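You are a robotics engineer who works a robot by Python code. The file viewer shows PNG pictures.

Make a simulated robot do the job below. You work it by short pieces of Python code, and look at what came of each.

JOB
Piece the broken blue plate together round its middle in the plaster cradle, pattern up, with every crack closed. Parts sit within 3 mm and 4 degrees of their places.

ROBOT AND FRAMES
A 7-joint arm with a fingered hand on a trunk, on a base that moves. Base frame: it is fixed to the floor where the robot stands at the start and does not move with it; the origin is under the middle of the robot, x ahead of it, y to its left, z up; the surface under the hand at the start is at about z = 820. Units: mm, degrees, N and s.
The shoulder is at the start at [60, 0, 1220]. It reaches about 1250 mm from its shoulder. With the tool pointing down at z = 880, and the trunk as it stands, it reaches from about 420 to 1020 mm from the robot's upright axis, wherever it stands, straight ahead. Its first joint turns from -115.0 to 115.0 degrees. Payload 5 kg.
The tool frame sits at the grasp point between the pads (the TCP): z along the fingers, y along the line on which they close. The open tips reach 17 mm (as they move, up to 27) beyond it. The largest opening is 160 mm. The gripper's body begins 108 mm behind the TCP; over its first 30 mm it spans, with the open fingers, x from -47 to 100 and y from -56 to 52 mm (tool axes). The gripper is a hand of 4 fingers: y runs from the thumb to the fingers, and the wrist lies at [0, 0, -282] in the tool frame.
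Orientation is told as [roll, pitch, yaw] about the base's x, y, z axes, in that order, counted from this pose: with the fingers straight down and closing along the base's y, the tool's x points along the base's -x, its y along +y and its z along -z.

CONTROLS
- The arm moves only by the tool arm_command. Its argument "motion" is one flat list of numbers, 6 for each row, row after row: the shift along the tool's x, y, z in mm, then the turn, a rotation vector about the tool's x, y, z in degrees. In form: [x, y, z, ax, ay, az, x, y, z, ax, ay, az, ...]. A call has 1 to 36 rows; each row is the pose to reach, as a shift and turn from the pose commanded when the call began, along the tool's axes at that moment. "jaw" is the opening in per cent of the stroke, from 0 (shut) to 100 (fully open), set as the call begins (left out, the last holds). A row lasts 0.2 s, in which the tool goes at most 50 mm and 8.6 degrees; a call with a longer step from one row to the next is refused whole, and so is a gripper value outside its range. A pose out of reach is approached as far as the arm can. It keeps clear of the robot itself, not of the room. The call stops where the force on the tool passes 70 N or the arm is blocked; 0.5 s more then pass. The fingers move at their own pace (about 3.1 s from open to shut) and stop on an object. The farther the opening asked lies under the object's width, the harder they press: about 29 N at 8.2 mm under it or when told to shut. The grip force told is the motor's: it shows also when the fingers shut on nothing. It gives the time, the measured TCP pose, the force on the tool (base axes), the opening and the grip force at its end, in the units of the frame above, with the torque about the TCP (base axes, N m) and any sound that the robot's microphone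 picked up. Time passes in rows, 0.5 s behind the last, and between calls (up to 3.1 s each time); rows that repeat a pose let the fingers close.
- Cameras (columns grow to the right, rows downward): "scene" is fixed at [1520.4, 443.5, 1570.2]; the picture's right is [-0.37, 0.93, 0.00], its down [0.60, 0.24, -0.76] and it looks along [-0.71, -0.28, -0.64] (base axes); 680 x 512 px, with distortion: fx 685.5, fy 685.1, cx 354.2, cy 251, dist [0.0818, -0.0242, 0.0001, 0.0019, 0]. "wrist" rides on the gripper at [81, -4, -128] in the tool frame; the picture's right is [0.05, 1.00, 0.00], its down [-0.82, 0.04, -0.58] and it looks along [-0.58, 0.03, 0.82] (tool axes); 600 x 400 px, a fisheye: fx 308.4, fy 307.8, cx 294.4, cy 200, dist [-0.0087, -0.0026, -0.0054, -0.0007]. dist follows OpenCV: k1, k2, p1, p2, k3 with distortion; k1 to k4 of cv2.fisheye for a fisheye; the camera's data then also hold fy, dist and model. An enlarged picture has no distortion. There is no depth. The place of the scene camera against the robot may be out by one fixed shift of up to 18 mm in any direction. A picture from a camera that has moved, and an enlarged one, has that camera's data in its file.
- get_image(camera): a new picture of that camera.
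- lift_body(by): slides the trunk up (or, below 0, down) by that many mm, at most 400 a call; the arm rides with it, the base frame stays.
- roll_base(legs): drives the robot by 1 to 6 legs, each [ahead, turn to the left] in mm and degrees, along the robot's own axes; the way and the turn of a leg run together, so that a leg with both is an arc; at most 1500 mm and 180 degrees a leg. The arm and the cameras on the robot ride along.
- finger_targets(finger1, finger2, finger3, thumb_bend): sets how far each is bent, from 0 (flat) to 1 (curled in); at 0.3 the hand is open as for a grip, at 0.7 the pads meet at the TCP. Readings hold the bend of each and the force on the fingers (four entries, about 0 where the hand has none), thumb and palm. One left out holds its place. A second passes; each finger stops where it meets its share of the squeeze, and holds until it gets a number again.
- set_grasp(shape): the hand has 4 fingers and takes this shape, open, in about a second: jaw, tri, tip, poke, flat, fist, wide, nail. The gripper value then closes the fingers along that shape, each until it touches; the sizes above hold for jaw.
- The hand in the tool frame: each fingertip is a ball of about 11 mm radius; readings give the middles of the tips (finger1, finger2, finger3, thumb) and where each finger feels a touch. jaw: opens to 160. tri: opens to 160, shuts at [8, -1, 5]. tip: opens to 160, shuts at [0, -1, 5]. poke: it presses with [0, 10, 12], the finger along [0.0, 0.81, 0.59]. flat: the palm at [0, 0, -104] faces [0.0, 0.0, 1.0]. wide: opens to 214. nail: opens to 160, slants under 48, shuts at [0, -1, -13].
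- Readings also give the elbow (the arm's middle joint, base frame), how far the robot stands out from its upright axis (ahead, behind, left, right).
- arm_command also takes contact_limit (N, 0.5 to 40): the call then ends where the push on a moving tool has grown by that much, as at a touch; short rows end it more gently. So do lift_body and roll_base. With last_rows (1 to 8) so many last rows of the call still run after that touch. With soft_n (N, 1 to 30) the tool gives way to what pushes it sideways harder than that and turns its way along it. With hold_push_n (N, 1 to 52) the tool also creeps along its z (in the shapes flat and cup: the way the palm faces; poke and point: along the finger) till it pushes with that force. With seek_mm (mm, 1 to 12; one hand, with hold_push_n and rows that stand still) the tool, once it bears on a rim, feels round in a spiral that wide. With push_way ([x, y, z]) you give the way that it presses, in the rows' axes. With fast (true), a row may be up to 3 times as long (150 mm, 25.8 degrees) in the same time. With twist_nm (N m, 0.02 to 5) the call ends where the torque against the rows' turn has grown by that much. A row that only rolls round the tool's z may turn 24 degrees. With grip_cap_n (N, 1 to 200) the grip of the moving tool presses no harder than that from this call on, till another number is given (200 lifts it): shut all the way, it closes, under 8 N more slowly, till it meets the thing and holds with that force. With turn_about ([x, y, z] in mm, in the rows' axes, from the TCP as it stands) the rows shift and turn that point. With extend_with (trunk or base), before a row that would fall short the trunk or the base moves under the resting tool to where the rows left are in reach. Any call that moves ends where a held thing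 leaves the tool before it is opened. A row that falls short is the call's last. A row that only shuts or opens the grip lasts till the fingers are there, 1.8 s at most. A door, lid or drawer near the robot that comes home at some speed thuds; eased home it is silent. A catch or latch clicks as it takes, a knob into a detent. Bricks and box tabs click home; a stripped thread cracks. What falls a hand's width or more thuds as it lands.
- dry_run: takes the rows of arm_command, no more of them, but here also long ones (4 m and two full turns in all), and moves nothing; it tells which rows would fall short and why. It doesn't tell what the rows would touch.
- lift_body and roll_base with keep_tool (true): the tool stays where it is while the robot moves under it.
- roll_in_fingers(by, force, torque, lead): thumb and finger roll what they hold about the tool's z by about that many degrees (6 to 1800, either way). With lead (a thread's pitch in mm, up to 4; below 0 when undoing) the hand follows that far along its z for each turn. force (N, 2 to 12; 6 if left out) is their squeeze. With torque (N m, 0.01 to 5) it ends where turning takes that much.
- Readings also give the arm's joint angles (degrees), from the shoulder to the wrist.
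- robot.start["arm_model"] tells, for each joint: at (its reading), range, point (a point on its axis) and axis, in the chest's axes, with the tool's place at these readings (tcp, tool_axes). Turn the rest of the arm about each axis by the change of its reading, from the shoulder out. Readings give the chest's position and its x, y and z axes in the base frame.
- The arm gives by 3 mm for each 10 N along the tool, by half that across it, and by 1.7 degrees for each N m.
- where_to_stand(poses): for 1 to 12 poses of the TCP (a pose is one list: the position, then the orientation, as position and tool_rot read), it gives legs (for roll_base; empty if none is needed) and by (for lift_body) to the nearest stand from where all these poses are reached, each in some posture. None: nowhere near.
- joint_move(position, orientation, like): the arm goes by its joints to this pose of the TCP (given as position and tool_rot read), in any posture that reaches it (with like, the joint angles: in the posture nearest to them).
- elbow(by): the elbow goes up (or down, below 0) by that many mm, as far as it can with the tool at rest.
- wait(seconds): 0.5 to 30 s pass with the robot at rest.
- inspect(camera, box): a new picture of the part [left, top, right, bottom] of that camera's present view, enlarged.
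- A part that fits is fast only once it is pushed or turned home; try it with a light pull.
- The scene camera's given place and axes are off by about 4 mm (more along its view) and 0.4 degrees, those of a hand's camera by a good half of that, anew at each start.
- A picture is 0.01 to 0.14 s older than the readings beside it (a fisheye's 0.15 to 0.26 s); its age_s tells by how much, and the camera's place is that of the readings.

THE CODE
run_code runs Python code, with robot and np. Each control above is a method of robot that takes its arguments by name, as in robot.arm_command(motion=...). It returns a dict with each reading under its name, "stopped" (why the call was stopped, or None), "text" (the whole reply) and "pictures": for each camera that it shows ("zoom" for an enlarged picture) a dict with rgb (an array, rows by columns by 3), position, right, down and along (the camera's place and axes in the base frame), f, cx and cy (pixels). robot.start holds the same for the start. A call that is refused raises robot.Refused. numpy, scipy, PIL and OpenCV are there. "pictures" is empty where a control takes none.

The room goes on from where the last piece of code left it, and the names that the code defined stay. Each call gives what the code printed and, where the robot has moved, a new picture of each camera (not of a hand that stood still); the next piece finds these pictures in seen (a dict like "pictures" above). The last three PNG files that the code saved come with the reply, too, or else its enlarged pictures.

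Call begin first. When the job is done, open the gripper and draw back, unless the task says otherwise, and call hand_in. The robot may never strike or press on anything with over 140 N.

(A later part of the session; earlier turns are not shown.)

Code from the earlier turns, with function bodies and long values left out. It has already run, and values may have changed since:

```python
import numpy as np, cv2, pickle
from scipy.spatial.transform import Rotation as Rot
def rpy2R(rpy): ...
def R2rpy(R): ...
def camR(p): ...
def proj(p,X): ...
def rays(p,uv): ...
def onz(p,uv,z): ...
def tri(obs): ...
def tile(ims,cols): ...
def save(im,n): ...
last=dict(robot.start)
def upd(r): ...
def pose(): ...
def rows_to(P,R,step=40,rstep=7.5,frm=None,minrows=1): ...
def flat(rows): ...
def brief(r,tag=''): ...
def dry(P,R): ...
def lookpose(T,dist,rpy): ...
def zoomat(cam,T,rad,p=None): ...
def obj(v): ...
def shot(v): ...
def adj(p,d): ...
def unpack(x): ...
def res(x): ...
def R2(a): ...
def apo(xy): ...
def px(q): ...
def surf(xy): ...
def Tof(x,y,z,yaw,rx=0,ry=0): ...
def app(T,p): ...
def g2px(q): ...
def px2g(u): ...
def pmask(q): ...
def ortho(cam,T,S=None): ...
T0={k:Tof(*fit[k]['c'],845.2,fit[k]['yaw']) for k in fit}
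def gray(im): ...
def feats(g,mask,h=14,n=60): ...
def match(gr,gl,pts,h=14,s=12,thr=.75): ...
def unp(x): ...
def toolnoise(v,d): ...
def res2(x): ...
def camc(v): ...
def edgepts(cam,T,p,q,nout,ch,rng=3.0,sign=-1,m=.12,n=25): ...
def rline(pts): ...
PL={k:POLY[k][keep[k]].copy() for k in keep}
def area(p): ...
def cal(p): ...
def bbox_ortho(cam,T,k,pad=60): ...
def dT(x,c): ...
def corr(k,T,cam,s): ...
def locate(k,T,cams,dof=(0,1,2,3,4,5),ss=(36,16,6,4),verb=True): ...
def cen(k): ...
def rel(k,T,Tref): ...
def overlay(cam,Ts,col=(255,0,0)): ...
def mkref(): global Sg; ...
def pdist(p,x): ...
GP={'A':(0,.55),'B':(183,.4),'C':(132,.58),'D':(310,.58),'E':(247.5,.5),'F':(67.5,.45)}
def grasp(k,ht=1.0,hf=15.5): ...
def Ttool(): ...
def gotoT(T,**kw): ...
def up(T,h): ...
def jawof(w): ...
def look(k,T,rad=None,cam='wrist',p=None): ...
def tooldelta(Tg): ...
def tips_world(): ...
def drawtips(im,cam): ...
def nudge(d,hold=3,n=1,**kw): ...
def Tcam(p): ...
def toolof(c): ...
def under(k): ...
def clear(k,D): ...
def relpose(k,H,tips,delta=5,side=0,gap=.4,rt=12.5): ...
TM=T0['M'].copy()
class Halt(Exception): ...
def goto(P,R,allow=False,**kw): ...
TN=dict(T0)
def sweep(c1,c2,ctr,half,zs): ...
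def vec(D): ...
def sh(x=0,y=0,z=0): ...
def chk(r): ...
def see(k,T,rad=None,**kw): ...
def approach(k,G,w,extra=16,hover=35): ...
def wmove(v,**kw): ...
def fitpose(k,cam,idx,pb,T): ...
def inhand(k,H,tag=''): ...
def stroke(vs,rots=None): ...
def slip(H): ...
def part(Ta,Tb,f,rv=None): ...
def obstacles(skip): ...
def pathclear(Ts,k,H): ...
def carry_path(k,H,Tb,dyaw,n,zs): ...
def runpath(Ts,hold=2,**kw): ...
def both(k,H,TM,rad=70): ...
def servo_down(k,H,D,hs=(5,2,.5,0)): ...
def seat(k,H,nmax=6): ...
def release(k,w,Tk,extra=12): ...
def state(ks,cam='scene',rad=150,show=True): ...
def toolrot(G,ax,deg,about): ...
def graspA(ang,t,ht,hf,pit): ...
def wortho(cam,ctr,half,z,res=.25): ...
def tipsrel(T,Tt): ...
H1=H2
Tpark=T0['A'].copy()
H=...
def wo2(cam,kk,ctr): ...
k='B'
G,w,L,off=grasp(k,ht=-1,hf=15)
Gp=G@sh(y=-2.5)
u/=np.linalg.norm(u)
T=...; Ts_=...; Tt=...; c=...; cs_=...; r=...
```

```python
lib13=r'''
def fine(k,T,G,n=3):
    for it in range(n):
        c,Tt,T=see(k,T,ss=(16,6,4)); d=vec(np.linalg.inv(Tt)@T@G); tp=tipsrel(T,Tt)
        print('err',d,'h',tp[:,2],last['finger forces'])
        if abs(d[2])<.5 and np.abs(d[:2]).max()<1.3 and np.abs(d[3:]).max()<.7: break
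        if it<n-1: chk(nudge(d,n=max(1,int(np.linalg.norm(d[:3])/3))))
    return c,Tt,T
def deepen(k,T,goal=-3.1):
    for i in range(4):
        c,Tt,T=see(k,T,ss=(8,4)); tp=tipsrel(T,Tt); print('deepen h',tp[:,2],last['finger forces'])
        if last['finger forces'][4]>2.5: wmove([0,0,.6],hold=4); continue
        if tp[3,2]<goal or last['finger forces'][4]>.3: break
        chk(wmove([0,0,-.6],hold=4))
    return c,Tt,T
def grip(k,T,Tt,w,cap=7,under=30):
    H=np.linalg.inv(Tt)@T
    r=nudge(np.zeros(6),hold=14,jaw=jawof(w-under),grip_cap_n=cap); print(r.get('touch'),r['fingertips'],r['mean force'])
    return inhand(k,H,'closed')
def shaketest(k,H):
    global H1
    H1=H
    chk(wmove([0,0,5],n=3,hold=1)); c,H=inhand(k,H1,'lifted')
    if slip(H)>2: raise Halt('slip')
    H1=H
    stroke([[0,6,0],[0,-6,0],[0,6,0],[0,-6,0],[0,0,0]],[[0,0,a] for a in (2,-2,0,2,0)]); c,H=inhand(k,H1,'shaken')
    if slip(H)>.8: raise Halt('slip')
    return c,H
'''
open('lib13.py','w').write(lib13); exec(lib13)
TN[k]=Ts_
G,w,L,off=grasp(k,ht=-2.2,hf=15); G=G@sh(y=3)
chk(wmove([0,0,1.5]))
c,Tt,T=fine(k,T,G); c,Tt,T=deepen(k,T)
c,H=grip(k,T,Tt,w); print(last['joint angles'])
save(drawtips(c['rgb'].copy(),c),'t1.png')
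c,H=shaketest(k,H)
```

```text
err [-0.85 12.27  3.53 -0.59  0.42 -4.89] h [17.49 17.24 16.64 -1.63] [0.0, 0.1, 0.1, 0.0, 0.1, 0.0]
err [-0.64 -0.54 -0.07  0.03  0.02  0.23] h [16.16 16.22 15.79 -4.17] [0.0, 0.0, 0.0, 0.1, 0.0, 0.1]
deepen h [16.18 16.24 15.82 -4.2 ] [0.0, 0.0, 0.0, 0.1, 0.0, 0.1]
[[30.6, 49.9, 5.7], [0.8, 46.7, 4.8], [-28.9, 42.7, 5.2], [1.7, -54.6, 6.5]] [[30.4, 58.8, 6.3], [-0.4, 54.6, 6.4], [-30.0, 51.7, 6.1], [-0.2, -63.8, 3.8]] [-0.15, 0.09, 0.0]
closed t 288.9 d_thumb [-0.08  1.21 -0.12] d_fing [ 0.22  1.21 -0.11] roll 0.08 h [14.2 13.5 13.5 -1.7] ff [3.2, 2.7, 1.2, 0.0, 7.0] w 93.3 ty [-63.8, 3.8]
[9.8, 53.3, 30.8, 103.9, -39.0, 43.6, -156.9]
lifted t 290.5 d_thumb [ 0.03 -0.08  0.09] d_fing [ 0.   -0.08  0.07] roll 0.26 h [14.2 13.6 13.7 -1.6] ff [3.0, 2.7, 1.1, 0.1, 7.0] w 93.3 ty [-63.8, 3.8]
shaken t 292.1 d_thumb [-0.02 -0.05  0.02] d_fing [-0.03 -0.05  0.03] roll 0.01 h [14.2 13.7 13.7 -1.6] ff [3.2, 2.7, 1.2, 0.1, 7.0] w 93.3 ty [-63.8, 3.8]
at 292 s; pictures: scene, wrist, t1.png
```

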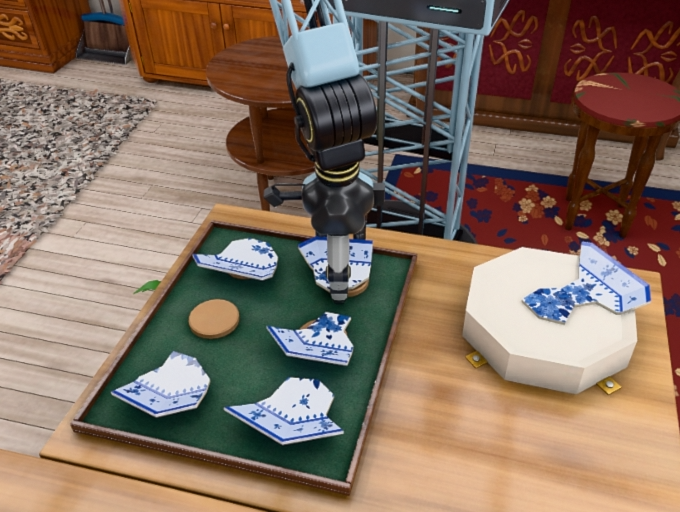

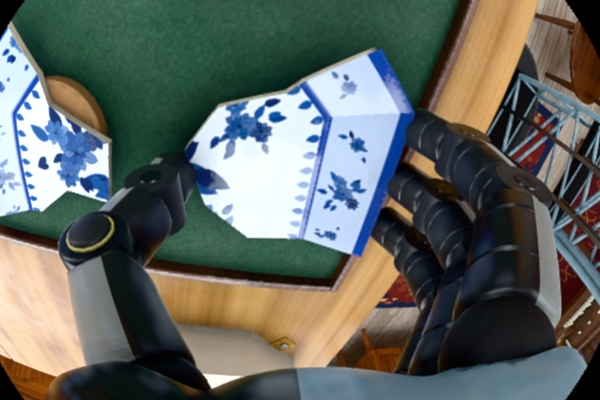

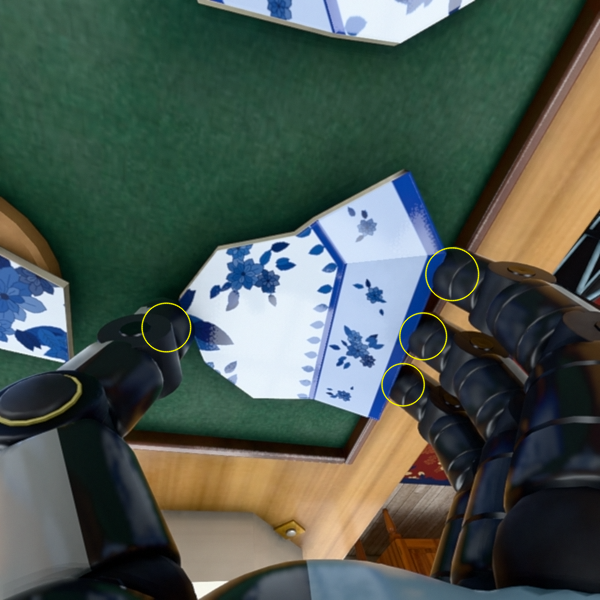

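```python
lib14=r'''
def ntips():
    t=np.array(last['fingertips']); t[:3,2]=6.0; t[3,2]=4.0; t[:,0]=[30,0,-30,0]; return t
def tipsrel(T,Tt): return app(np.linalg.inv(T)@Tt,ntips())
def inhand(k,H,tag=''):
    c,Tt,T=see(k,Ttool()@H,ss=(20,6,4)); Hn=np.linalg.inv(Tt)@T
    th=app(np.linalg.inv(H),[0,-52,5]); fi=app(np.linalg.inv(H),[0,45,5]); tp=app(np.linalg.inv(Hn),ntips())
    print(tag,'d_thumb',app(Hn,th)-[0,-52,5],'d_fing',app(Hn,fi)-[0,45,5],'roll',vec(Hn@np.linalg.inv(H))[4].round(2),'h',tp[:,2].round(1),'ff',last['finger forces'][:5],'w',last['gripper_width'])
    return c,Hn
def deepen(k,T,goal=-4.2):
    for i in range(7):
        c,Tt,T=see(k,T,ss=(8,4)); tp=tipsrel(T,Tt); print('deepen h',tp[:,2],last['finger forces'])
        if last['finger forces'][4]>3.5: wmove([0,0,.5],hold=4); continue
        if tp[3,2]<goal or last['finger forces'][4]>.3: break
        chk(wmove([0,0,-.6],hold=4))
    return c,Tt,T
'''
open('lib14.py','w').write(lib14); exec(lib14)
r=chk(wmove([0,0,-4.3],n=4,hold=4)); print(r['mean force'])
r=nudge(np.zeros(6),hold=6,jaw=jawof(w+4)); brief(r)
G,w,L,off=grasp(k,ht=-2.8,hf=15.3); G=G@sh(y=2.2)
c,Tt,T=fine(k,T,G); c,Tt,T=deepen(k,T)
c,H=grip(k,T,Tt,w)
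save(drawtips(c['rgb'].copy(),c)[::2,::2],'t1.png')
c,H=shaketest(k,H)
```

```text
[-0.18, -0.08, -0.86]
 pos [778.0, 134.7, 859.1] rot [8.6, 0.1, 111.0] F [0.7, 0.2, -0.5] w 109.1 gf 0.0 ff [0.0, 0.0, 0.1, 0.0, 0.1, 0.1]  
err [-0.4  -0.77  0.86 -0.35  0.1   0.25] h [16.35 16.25 16.41 -1.5 ] [0.0, 0.0, 0.1, 0.0, 0.1, 0.1]
err [ 0.59 -0.64  0.67  0.13  0.1   0.24] h [16.7  16.59 16.76 -2.25] [0.0, 0.0, 0.0, 0.0, 0.0, 0.1]
err [-0.37 -0.23  0.31  0.15  0.07  0.25] h [16.31 16.19 16.34 -2.7 ] [0.0, 0.2, 0.0, 0.0, 0.0, 0.0]
deepen h [16.28 16.16 16.32 -2.72] [0.0, 0.2, 0.0, 0.0, 0.0, 0.0]
deepen h [15.54 15.17 15.07 -3.53] [0.0, 0.0, 0.0, 0.1, 0.4, 0.0]
[[30.8, 51.0, 4.4], [1.0, 48.4, 4.9], [-28.9, 44.0, 4.9], [2.1, -53.4, 5.3]] [[30.4, 59.5, 6.2], [0.4, 57.2, 5.5], [-29.6, 54.5, 6.8], [0.3, -63.1, 3.5]] [-0.1, -0.14, 0.14]
closed d_thumb [ 0.65  1.94 -0.  ] d_fing [ 0.85  1.94 -0.39] roll 0.32 h [13.9 13.5 13.  -3. ] ff [3.1, 2.1, 1.2, 0.0, 6.2] w 93.9
lifted d_thumb [-0.01 -0.09  0.15] d_fing [-0.02 -0.09  0.01] roll 0.08 h [13.8 13.5 13.1 -2.9] ff [3.1, 1.9, 1.2, 0.0, 6.3] w 93.8
shaken d_thumb [ 0.01 -0.04  0.03] d_fing [ 0.02 -0.04 -0.01] roll -0.01 h [13.8 13.5 13.  -2.8] ff [3.1, 2.1, 1.1, 0.0, 6.3] w 93.8
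at 306 s; pictures: scene, wrist, t1.png
```

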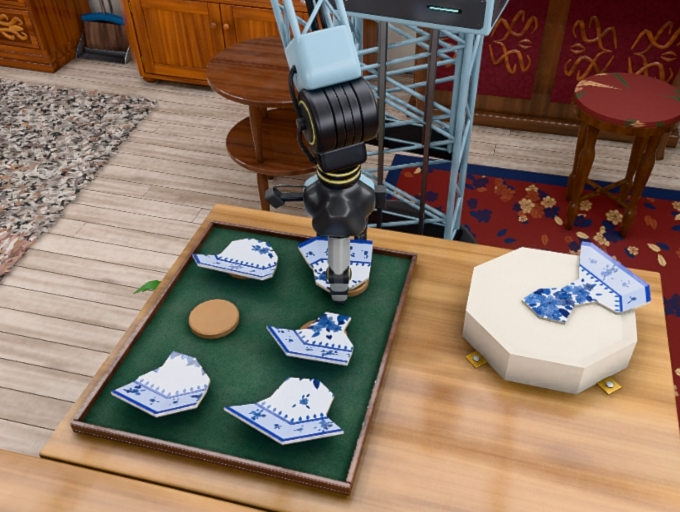

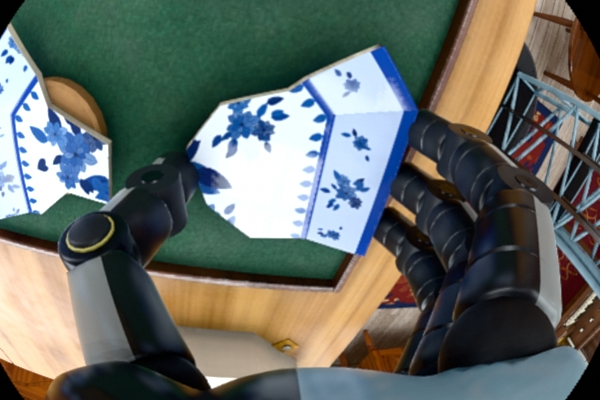

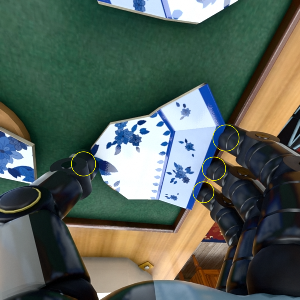

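```python
lib15=r'''
def carry(k,H,dyaw,n,delta=6.5,side=0,hov=14):
    global H1
    H1=H
    D,tilt=relpose(k,H,ntips(),delta=delta,side=side,rt=13.2); print('release',rel(k,D,np.eye(4)))
    Tg=TM@D@np.linalg.inv(H); print(Tg[:3,3],R2rpy(Tg[:3,:3]))
    chk(wmove([0,0,36],n=6,hold=0)); c,H=inhand(k,H1,'up')
    if slip(H)>1: raise Halt('slip')
    Ts=carry_path(k,H,up(Tg,hov),dyaw,n,10); print(pathclear(Ts,k,H).round(0)); print([round(T[2,3]) for T in Ts])
    Ti=np.linalg.inv(Ttool()); tx=robot.dry_run(motion=flat([vec(Ti@T) for T in Ts]))['text'].split('\n')[0]; print(tx)
    if not tx.startswith('every'): raise Halt('reach')
    r=runpath(Ts); print(r['joint angles']); c,H=inhand(k,H1,'carried')
    return D,H
'''
open('lib15.py','w').write(lib15); exec(lib15)
D,H=carry(k,H,-8,18,side=.8,hov=16)
c,Tt,Tk,Tm=both(k,H,TM); print('M',rel('M',Tm,TM)); print('shard vs target',rel(k,Tk,Tm@D))
save(overlay(c,{k:Tk,'M':Tm}),'t1.png')
```

```text
release [6.26 0.81 6.66 0.22 8.5  0.  ]
[677.92 431.08 888.54] [  0.23  -0.02 102.83]
up d_thumb [0.01 0.01 0.03] d_fing [-0.    0.01  0.02] roll -0.01 h [13.8 13.5 13.1 -2.8] ff [3.0, 2.0, 1.3, 0.0, 6.2] w 93.8
[25. 26. 27. 28. 29. 30. 31. 32. 12. 12. 10. 12. 12. 12. 13. 13. 10.  7.]
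[897, 897, 898, 898, 899, 899, 900, 900, 901, 901, 903, 902, 903, 903, 904, 904, 906, 905]
every row is in reach
[-18.8, 47.9, 29.6, 104.4, -36.6, 37.7, -122.7]
carried d_thumb [0.14 0.   0.14] d_fing [0.1  0.   0.01] roll -0.04 h [13.8 13.5 13.  -2.7] ff [3.1, 2.0, 1.2, 0.1, 6.1] w 93.8
M [-0.23 -0.16 -0.24  0.    0.    0.04]
shard vs target [ 1.24  0.32 17.39 -0.06 -0.08 -0.06]
at 311 s; pictures: scene, wrist, t1.png
```

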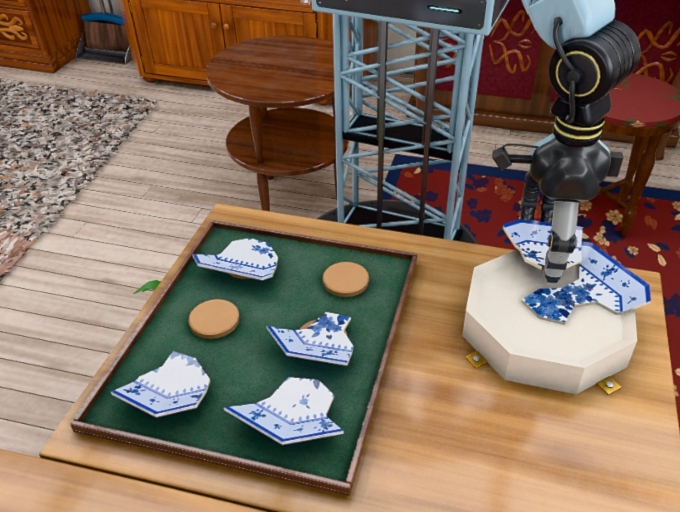

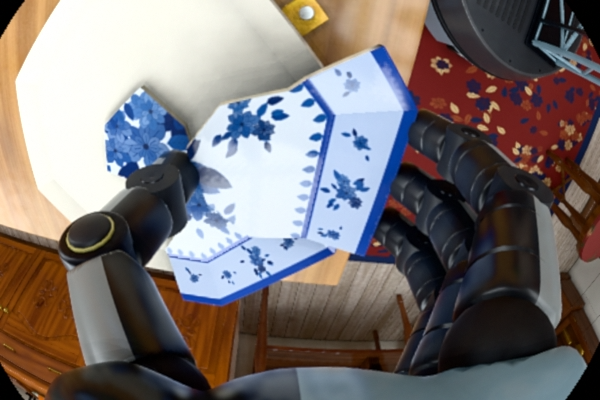

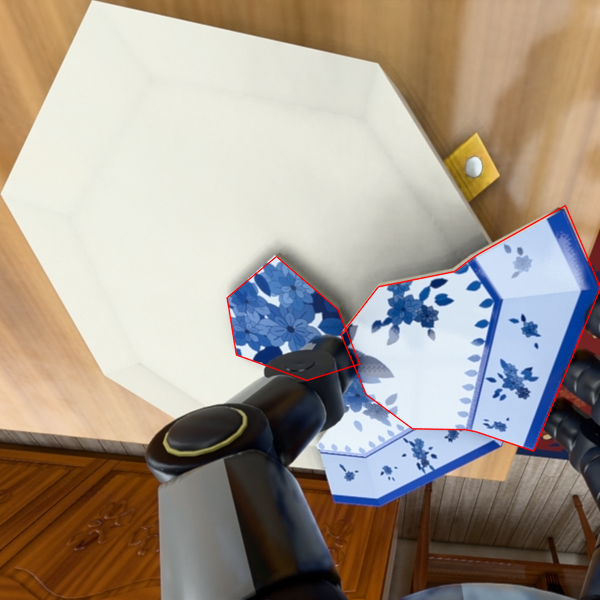

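```python
lib16=r'''
from matplotlib.path import Path as MPath
'''
def inside(p,x): return cv2.pointPolygonTest(p.astype(np.float32),(float(x[0]),float(x[1])),True)
def dens(p,n=12): return np.concatenate([np.linspace(p[i],p[(i+1)%len(p)],n,endpoint=False) for i in range(len(p))])
PLACED={'M':np.eye(4),'C':np.linalg.inv(Tm)@TN['C']}
cs,Tm_,out=state('C',rad=120); PLACED['C']=np.linalg.inv(Tm_)@out['C']
def gaps(k,Dn):
    a=app(Dn,surf(dens(PL[k]))-[0,0,2.5])[:,:2]; o={}
    for kk,Dk in PLACED.items():
        if kk==k: continue
        b=app(Dk,surf(dens(PL[kk]))-[0,0,2.5])[:,:2]
        g=min(min(-inside(b,x) for x in a),min(-inside(a,x) for x in b))
        if g<15: o[kk]=round(g,1)
    return o
def servo_down(k,H,D,hs=(6,3,1,0,0)):
    for h in hs:
        c,Tt,Tk,Tm=both(k,H,TM); H=np.linalg.inv(Tt)@Tk
        d=vec(np.linalg.inv(Tt)@up(Tm@D,h)@np.linalg.inv(H))
        if h==0 and np.abs(d[:3]).max()<.45 and np.abs(d[3:]).max()<.3: break
        r=chk(nudge(d,n=max(1,int(np.linalg.norm(d[:3])/2)),hold=4))
        c,Tt,Tk,Tm=both(k,H,TM); Dn=np.linalg.inv(Tm)@Tk; th=app(np.linalg.inv(Tm)@Tt,ntips()[3])
        print(h,'err',rel(k,Tk,Tm@D),'crest',clear(k,Dn).round(1),'thumb z',th[2].round(1),gaps(k,Dn),'F',r['mean force'],r['finger forces'][:5])
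        if r['mean force'][2]>-.2: break
    return c,Tt,Tk,Tm,np.linalg.inv(Tt)@Tk
print(gaps(k,D))
c,Tt,Tk,Tm,H=servo_down(k,H,D)
cs=cal(zoomat('scene',app(Tk,cen(k))*.7+.3*TM[:3,3],65))
save(tile([overlay(c,{k:Tk,'M':Tm}),cs['rgb']],2),'t1.png')
```

```text
M vs start [ 0.32 -0.18  0.41  0.    0.    0.01]
C [-0.32  0.16 -0.14 -0.05  0.07  0.52]
{'M': 7.0, 'C': 0.8}
6 err [-1.78 -0.35  5.77 -0.11  0.03 -0.09] crest 6.5 thumb z 19.8 {'M': 6.1, 'C': 0.3} F [-0.09, -0.02, -1.14] [3.0, 1.9, 1.1, 0.0, 6.2]
3 err [-1.57  0.51  2.22 -0.07  0.01 -0.07] crest 3.1 thumb z 16.3 {'M': 5.9, 'C': 1.1} F [0.07, 0.14, -0.84] [3.1, 2.0, 1.2, 0.1, 6.3]
1 err [0.44 0.43 0.32 0.28 0.01 0.52] crest 0.7 thumb z 14.1 {'M': 7.7, 'C': 1.5} F [-0.06, -0.22, -1.11] [3.0, 2.0, 1.2, 0.0, 6.2]
0 err [ 0.31  0.07  0.69 -0.16 -0.05 -0.07] crest 0.7 thumb z 14.5 {'M': 7.4, 'C': 0.9} F [0.09, -0.2, -1.3] [3.1, 1.9, 1.1, 0.0, 6.2]
0 err [ 0.29  0.03  0.69 -0.15 -0.04 -0.07] crest 0.7 thumb z 14.5 {'M': 7.4, 'C': 0.9} F [-0.06, 0.06, -1.25] [3.1, 1.9, 1.2, 0.0, 6.2]
at 318 s; pictures: scene, wrist, t1.png
```

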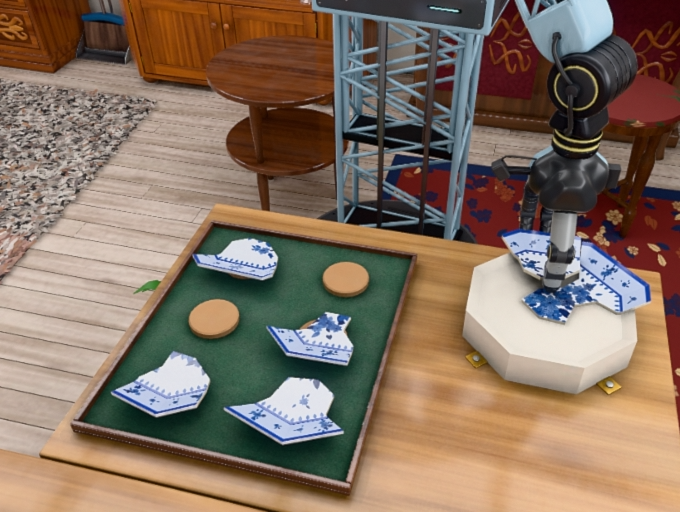

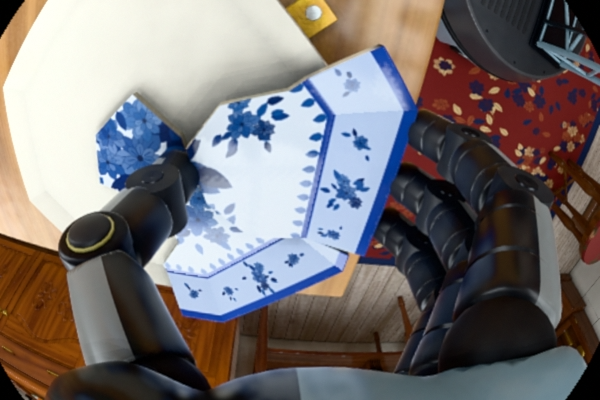

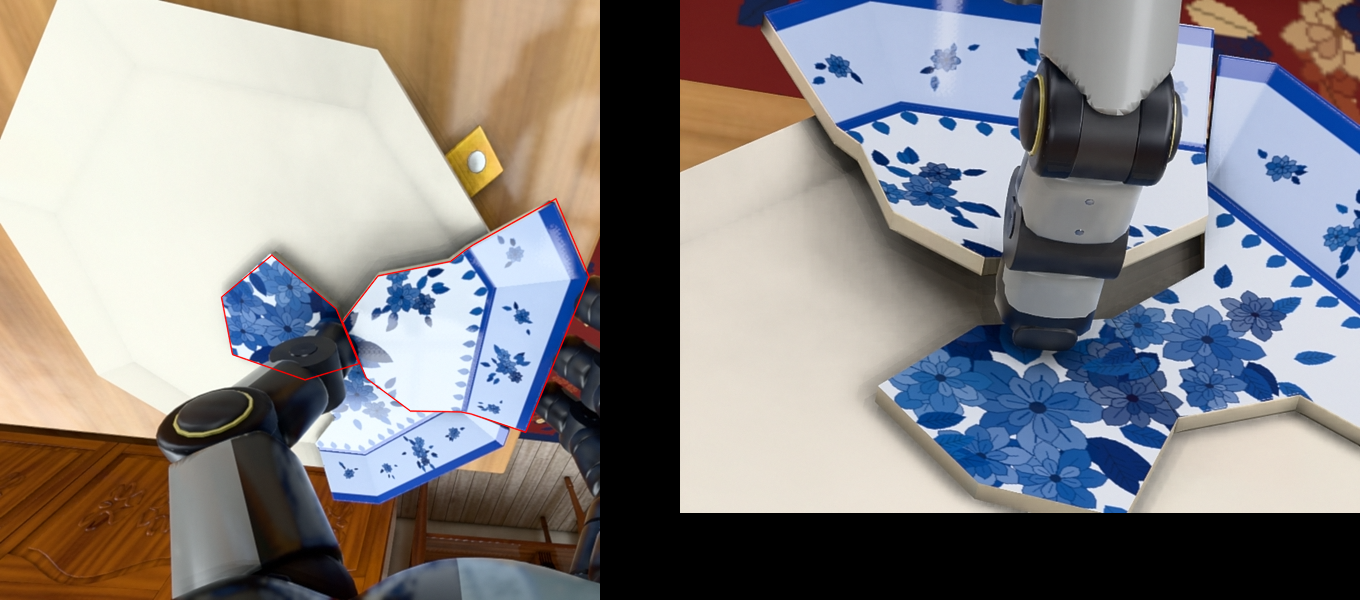

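```python
def seat(k,H,nmax=5):
    for i in range(nmax):
        c,Tt,Tk,Tm=both(k,H,TM); thz=app(np.linalg.inv(Tm)@Tt,ntips()[3])[2]
        if thz>14.2: r=chk(wmove([0,0,-.6],hold=6))
        else:
            th=ntips()[3]; Dd=dT(np.r_[0,0,0,-.4,0,0],th)
            if app(Dd,[0,55,6])[2]<6: Dd=dT(np.r_[0,0,0,.4,0,0],th)
            r=chk(nudge(vec(Dd),hold=6))
        c,Tt,Tk,Tm=both(k,H,TM); Dn=np.linalg.inv(Tm)@Tk; thz=app(np.linalg.inv(Tm)@Tt,ntips()[3])[2]
        print('seat',rel(k,Tk,Tm),'crest',clear(k,Dn).round(1),'thumb z',thz.round(1),gaps(k,Dn),'F',r['mean force'],r['finger forces'][:5])
        if r['mean force'][2]>-.5 or clear(k,Dn)<-.1: break
    return c,Tt,Tk,Tm
def finish(k,w,Tk,Tm,ks):
    release(k,w,Tk)
    TN[k]=TM.copy()
    chk(wmove([0,0,12],n=4,hold=0)); gotoT(up(Ttool(),60),quiet=True,hold=3)
    c=cal(zoomat('wrist',TM[:3,3],135)); Tm=locate('M',TM,[c],dof=(0,1,2,5),verb=False); ov={}
    for kk in ks:
        cz=look(kk,Tm); T=locate(kk,Tm@PLACED.get(kk,np.eye(4)),[cz],verb=False)
        if T is not None: PLACED[kk]=np.linalg.inv(Tm)@T; TN[kk]=TM@PLACED[kk]; print(kk,rel(kk,T,Tm),gaps(kk,PLACED[kk]))
    cs=cal(zoomat('scene',TM[:3,3],125))
    save(tile([c['rgb'],cs['rgb']],2),'t1.png')
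c,Tt,Tk,Tm=seat(k,H)
finish(k,w,Tk,Tm,'BC')
```

```text
seat [ 6.64  0.83  7.31  0.06  8.44 -0.06] crest 0.7 thumb z 14.5 {'M': 7.4, 'C': 0.9} F [0.13, -0.04, -0.76] [3.1, 1.9, 1.1, 0.1, 6.2]
seat [ 6.5  -0.38  6.58  0.37  8.44 -0.03] crest 0.2 thumb z 13.7 {'M': 7.0, 'C': -0.4} F [0.38, -0.19, -0.91] [2.9, 2.1, 1.3, 0.0, 6.3]
seat [5.89 0.51 6.15 1.14 8.9  0.11] crest 0.2 thumb z 13.7 {'M': 6.6, 'C': 0.4} F [0.19, -0.02, -0.44] [3.0, 1.9, 1.3, 0.1, 6.5]
open pos [679.3, 434.0, 887.2] rot [-0.4, -0.1, 102.8] F [-0.1, 0.1, -0.5] w 114.9 gf 0.0 ff [0.1, 0.0, 0.1, 0.1, 0.0, 0.0]  
[]
B [-0.05  0.5   0.39 -0.04  0.1  -0.03] {'M': 0.6, 'C': -0.4}
C [-0.09  0.45  0.59 -0.06 -0.15  0.58] {'M': 0.4, 'B': -0.6}
at 327 s; pictures: scene, wrist, t1.png
```

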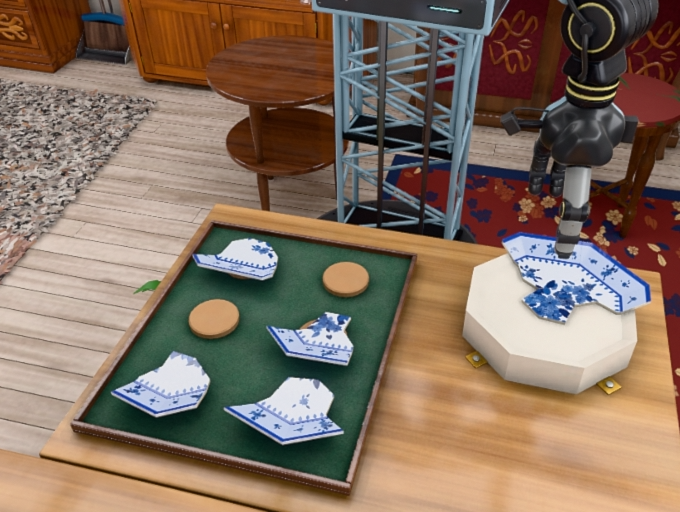

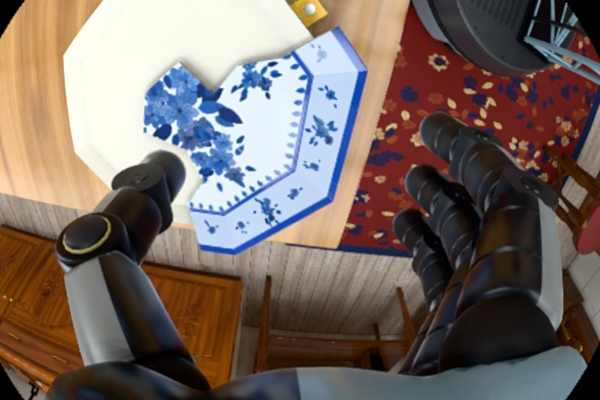

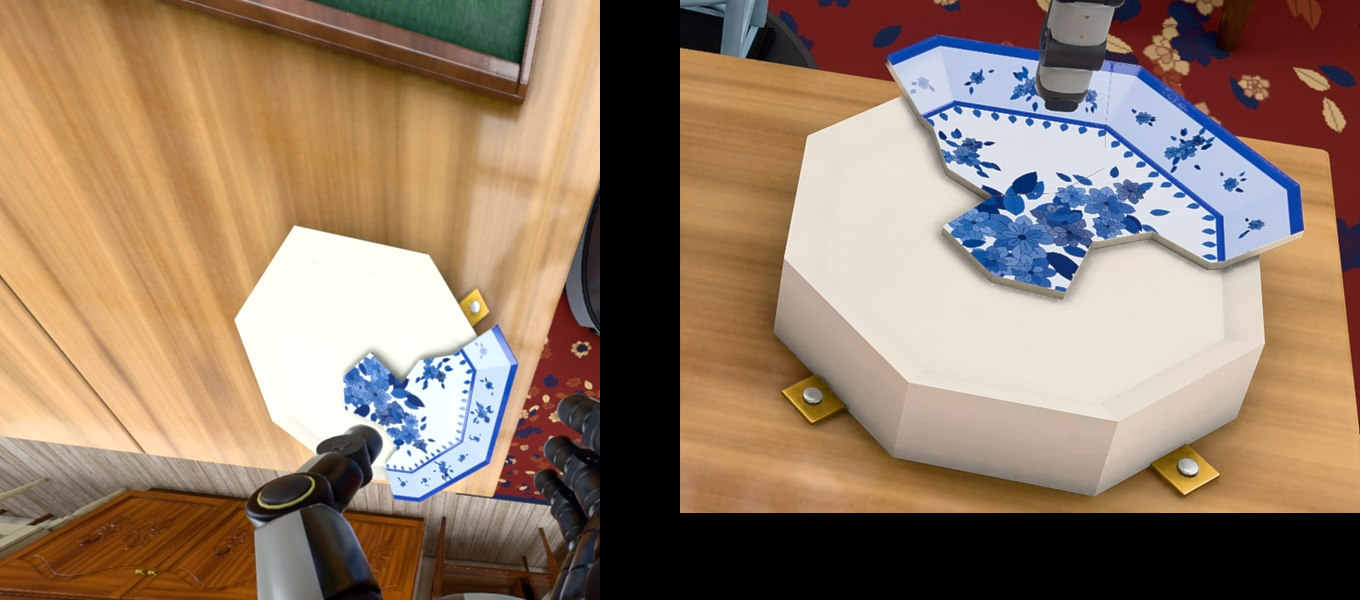

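```python
def T_rpy(p,rpy): T=np.eye(4); T[:3,:3]=rpy2R(rpy); T[:3,3]=p; return T
def pick(k,ht=-2.9,hf=15.5,extra=10,yoff=1.5,under=32):
    G,w,L,off=grasp(k,ht=ht,hf=hf); print('w',w,L,'com off',off)
    Ga=up(G,1.5)@sh(y=.5)
    c,Tt,T=approach(k,Ga,w,extra=extra+3)
    nudge(np.zeros(6),hold=4,jaw=jawof(w+5))
    c,Tt,T=fine(k,T,G@sh(y=yoff)); c,Tt,T=deepen(k,T)
    c,H=grip(k,T,Tt,w,under=under)
    save(drawtips(c['rgb'].copy(),c),'t1.png')
    return H,w
k='E'; GP['E']=(243.7,.3)
gotoT(T_rpy([850,250,990],[5,0,10]),quiet=True)
H,w=pick(k,hf=16.3,under=48); print(last['joint angles'])
```

```text
w 110.1807735854901 [118.70000000000292, 132.80000000000211, 123.70000000000263] com off -8.060449268714853
to go [-0.58 -2.29  5.72 -0.04 -0.1   0.06]
err [0.89 0.77 0.65 0.04 0.47 0.14] tips [19.18 19.35 18.64 -2.38] [0.1, 0.0, 0.1, 0.0, 0.0, 0.1]
err [-0.43 -0.03  0.45 -0.05 -0.01  0.06] tips [19.24 19.15 18.19 -2.35] [0.1, 0.0, 0.0, 0.0, 0.1, 0.0]
err [-0.38  0.66  1.96 -0.04 -0.04  0.06] h [18.89 18.63 18.56 -1.28] [0.0, 0.0, 0.0, 0.0, 0.1, 0.1]
err [ 0.27 -1.46  0.74 -0.05 -0.09  0.05] h [18.03 17.74 17.65 -2.13] [0.1, 0.0, 0.0, 0.0, 0.0, 0.1]
err [ 0.42 -0.33 -0.28 -0.16 -0.04  0.04] h [16.69 16.43 16.37 -3.05] [0.0, 0.0, 0.0, 0.0, 1.4, 0.0]
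deepen h [16.73 16.46 16.39 -3.03] [0.0, 0.0, 0.0, 0.0, 1.4, 0.0]
[[26.2, 40.8, 6.0], [-0.3, 53.8, 5.4], [-28.4, 44.3, 5.1], [-2.1, -56.2, 6.4]] [[30.2, 49.1, 6.7], [0.7, 63.0, 7.1], [-29.6, 52.8, 6.5], [-0.2, -66.1, 4.2]] [0.29, 0.05, 0.47]
closed d_thumb [-0.37  0.86 -0.57] d_fing [-0.24  0.86 -0.3 ] roll -0.28 h [13.3 15.3 13.5 -3.1] ff [2.3, 2.6, 4.2, 0.1, 8.5] w 92.9
[-5.1, 64.8, -8.0, 65.8, 13.6, 41.0, -18.5]
at 346 s; pictures: scene, wrist, t1.png
```

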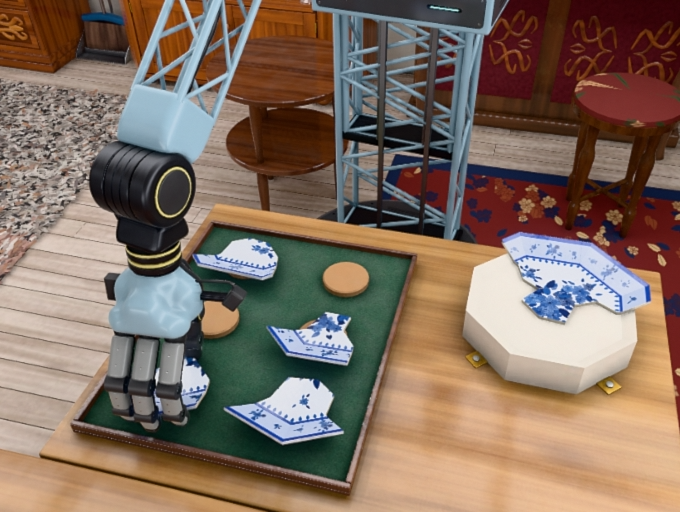

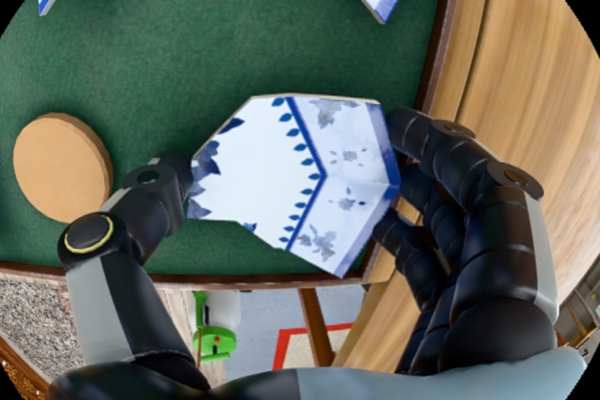

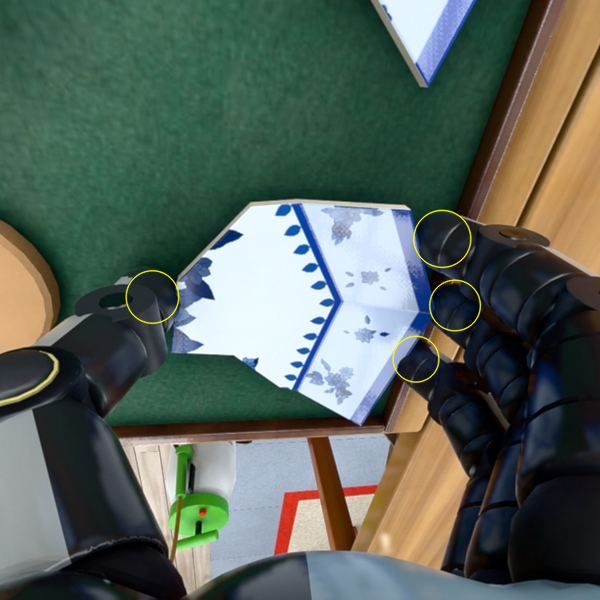

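```python
c,H=shaketest(k,H)
D,H=carry(k,H,-121,24,side=1.3,hov=16); print(gaps(k,D))
c,Tt,Tk,Tm,H=servo_down(k,H,D,hs=(10,6,3,1,0,0))
cs=cal(zoomat('scene',app(Tk,cen(k))*.7+.3*TM[:3,3],65))
save(tile([overlay(c,{k:Tk,'M':Tm}),cs['rgb']],2),'t1.png')
```

```text
lifted d_thumb [-0.05 -0.19  0.32] d_fing [-0.01 -0.19  0.14] roll -0.45 h [13.5 15.4 13.4 -2.7] ff [2.3, 2.4, 4.1, 0.0, 8.6] w 92.8
shaken d_thumb [-0.03  0.01  0.06] d_fing [ 0.01  0.01 -0.  ] roll -0.01 h [13.5 15.4 13.4 -2.7] ff [2.2, 2.4, 4.2, 0.1, 8.5] w 92.6
release [ 6.27  1.3   6.89 -0.17  8.1   0.  ]
[745.58 357.03 889.26] [  0.85   0.79 160.15]
up d_thumb [ 0.02 -0.   -0.08] d_fing [ 0.01 -0.   -0.06] roll 0.01 h [13.5 15.4 13.4 -2.8] ff [2.3, 2.4, 4.1, 0.0, 8.5] w 92.6
[24. 25. 25. 26. 10. 16. 21. 21. 21. 24. 25. 26. 33. 34. 35. 39. 39. 11. 18. 16. 14. 14. 14. 10.]
[898, 898, 899, 899, 899, 900, 900, 900, 901, 901, 901, 902, 902, 902, 903, 903, 903, 904, 904, 904, 905, 905, 905, 905]
every row is in reach
[-60.6, 52.1, -39.1, 101.9, 45.0, 43.6, 107.4]
carried d_thumb [-0.3   0.03  0.29] d_fing [-0.16  0.03 -0.  ] roll 0.8 h [13.1 15.4 13.8 -2.4] ff [2.5, 2.5, 3.7, 0.1, 8.1] w 92.6
{'M': 6.6, 'B': 2.1}
10 err [-0.6   1.42  8.8   0.55  0.11  0.04] crest 8.6 thumb z 22.9 {'M': 7.0, 'B': 3.6} F [-0.46, 0.14, -0.91] [2.5, 2.5, 3.6, 0.0, 8.1]
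6 err [-1.6  -0.07  6.92 -0.08  0.1   0.02] crest 7.4 thumb z 21.2 {'M': 6.1, 'B': 2.0} F [0.0, 0.17, -1.02] [2.5, 2.4, 3.8, 0.1, 8.1]
3 err [-0.01 -0.28  2.45 -0.1   0.05 -0.03] crest 2.6 thumb z 16.4 {'M': 7.0, 'B': 1.9} F [0.31, 0.05, -0.77] [2.4, 2.5, 3.7, 0.0, 8.0]
1 err [-0.83 -1.01  0.93 -0.05  0.01 -0.05] crest 1.6 thumb z 15.1 {'M': 6.2, 'B': 1.0} F [0.22, -0.16, -1.31] [2.5, 2.6, 3.7, 0.0, 8.1]
0 err [-0.24  1.17 -0.02 -0.07  0.18 -0.02] crest 0.0 thumb z 14.1 {'M': 6.2, 'B': 3.2} F [-0.24, -0.23, -0.92] [2.5, 2.4, 3.7, 0.1, 8.0]
0 err [-0.14 -0.5  -0.65  0.24 -0.36 -0.03] crest -0.1 thumb z 13.0 {'M': 6.5, 'B': 1.6} F [-0.15, 0.21, -0.65] [2.5, 2.5, 3.6, 0.0, 8.1]
at 363 s; pictures: scene, wrist, t1.png
```

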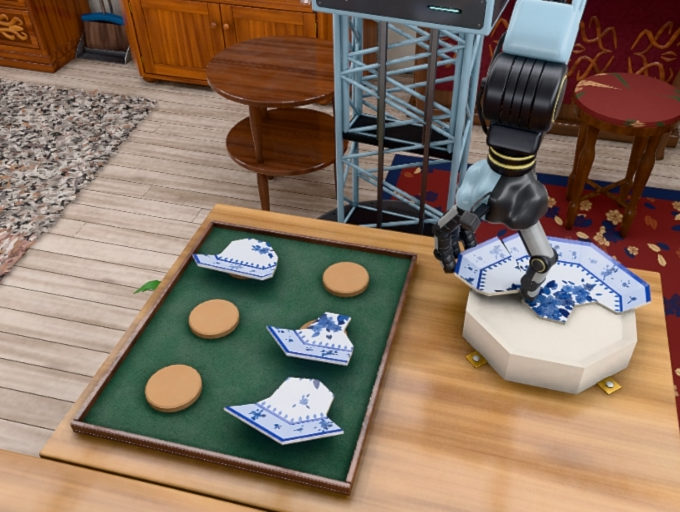

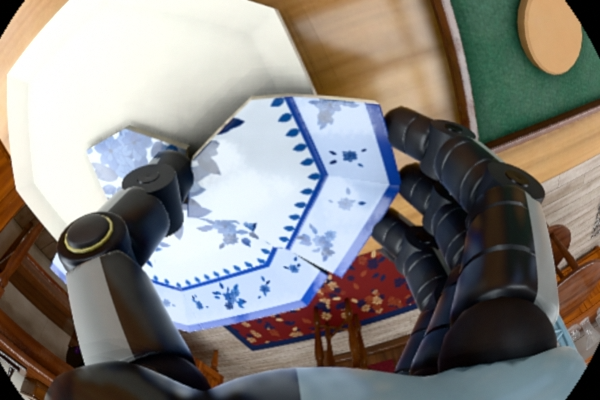

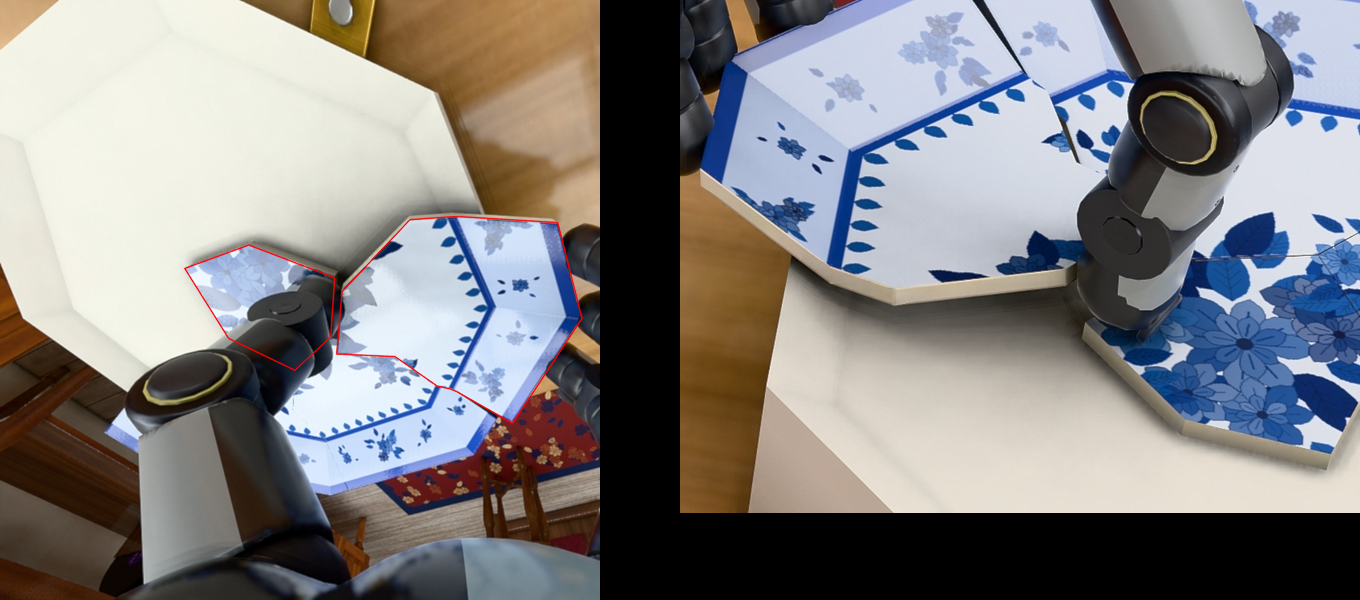

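```python
finish(k,w,Tk,Tm,'EB')
```

```text
open pos [746.0, 359.0, 889.1] rot [0.9, 0.2, 159.9] F [0.0, 0.6, -0.2] w 123.1 gf 0.1 ff [0.0, 0.1, 0.0, 0.1, 0.1, 0.0]  
[]
E [ 0.08  0.15 -0.37 -0.14 -0.14  0.14] {'M': 0.6, 'B': -1.3}
B [-0.02  0.51  0.1   0.03 -0.21  0.08] {'M': 0.6, 'C': -0.5, 'E': -1.4}
at 368 s; pictures: scene, wrist, t1.png
```

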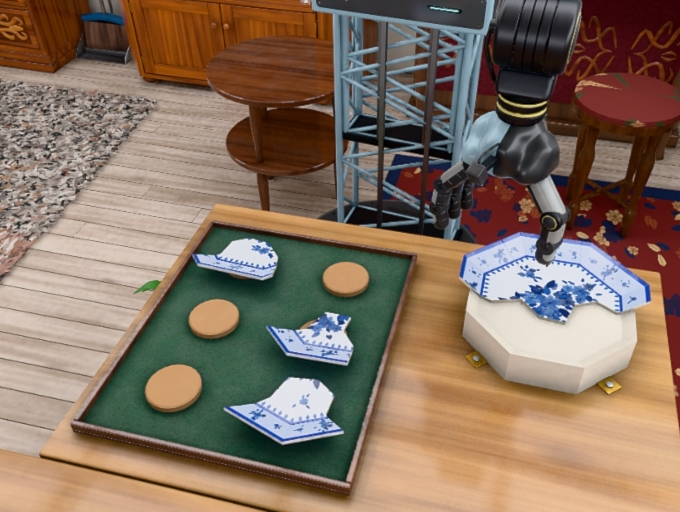

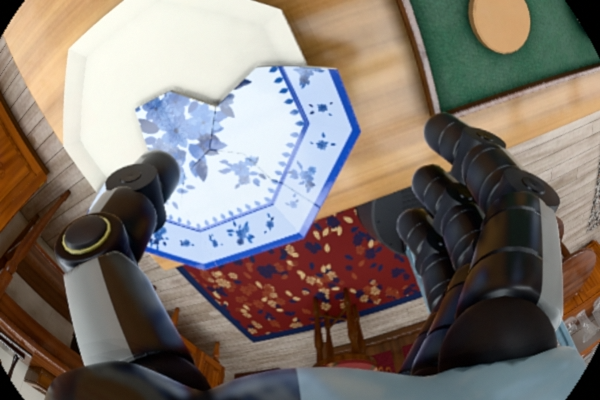

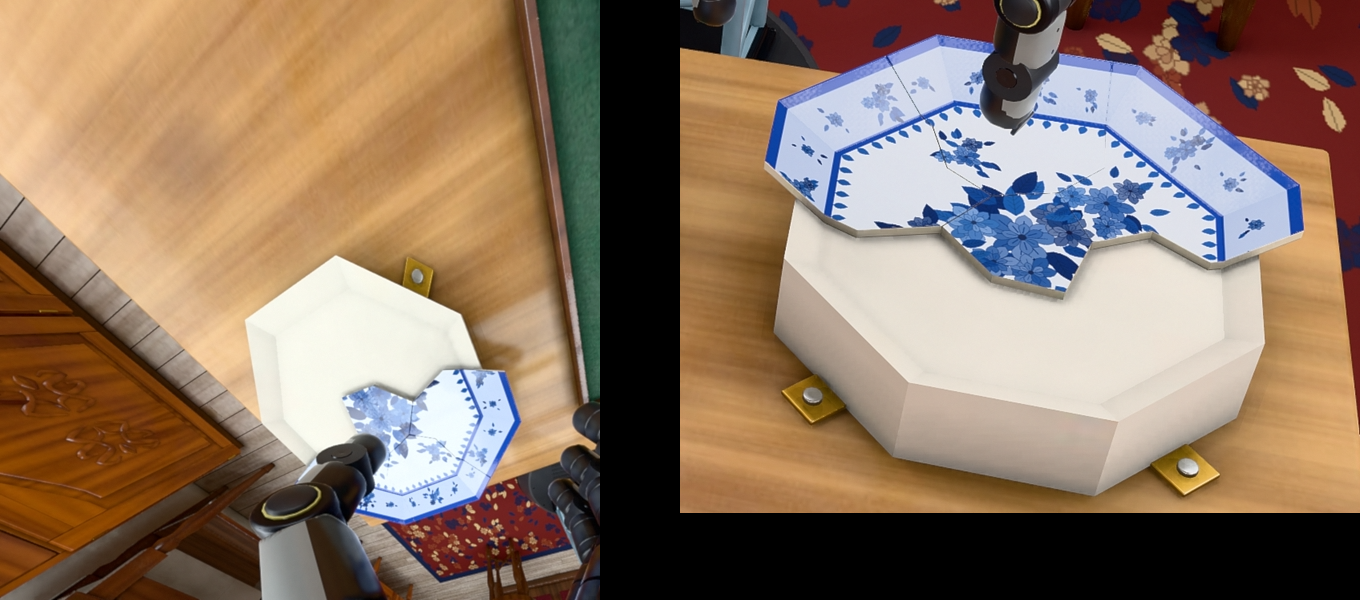

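```python
k='D'; GP['D']=(309.5,.6)
gotoT(T_rpy([830,260,980],[5,0,-140]),quiet=True)
H,w=pick(k,hf=15.3,under=34); print(last['joint angles'])
```

```text
w 104.79242990176331 [121.80000000000274, 124.60000000000258, 127.50000000000242] com off -5.5314601014259095
to go [-0.83 -2.63  7.87  0.14 -0.12  0.2 ]
err [ 0.72 -0.34  0.05 -0.41  0.1  -0.27] tips [18.33 17.89 17.26 -1.19] [0.0, 0.1, 0.0, 0.1, 0.0, 0.0]
err [ 0.69  0.44  1.66 -0.38  0.12 -0.27] h [16.92 16.87 16.94 -1.09] [0.0, 0.0, 0.0, 0.0, 0.0, 0.0]
err [-0.9  -0.38  0.23  0.07 -0.08  0.19] h [16.21 16.09 16.09 -2.9 ] [0.0, 0.0, 0.0, 0.1, 0.1, 0.0]
deepen h [16.27 16.13 16.12 -2.91] [0.0, 0.0, 0.0, 0.1, 0.1, 0.0]
deepen h [15.51 15.38 15.37 -3.34] [0.0, 0.0, 0.0, 0.1, 0.5, 0.0]
[[30.3, 45.0, 5.0], [-1.1, 48.3, 4.6], [-31.1, 50.2, 4.6], [0.3, -53.4, 5.9]] [[30.2, 54.1, 7.3], [0.1, 56.2, 7.1], [-30.7, 59.4, 5.8], [0.0, -64.6, 4.9]] [0.36, 0.02, 0.11]
closed d_thumb [ 0.42 -0.13 -0.36] d_fing [-1.   -0.14 -0.51] roll -0.2 h [13.3 13.6 14.  -3.1] ff [2.3, 2.8, 2.8, 0.0, 7.7] w 94.4
[-20.7, 53.6, -10.5, 92.2, 14.8, 26.6, -1.5]
at 386 s; pictures: scene, wrist, t1.png
```

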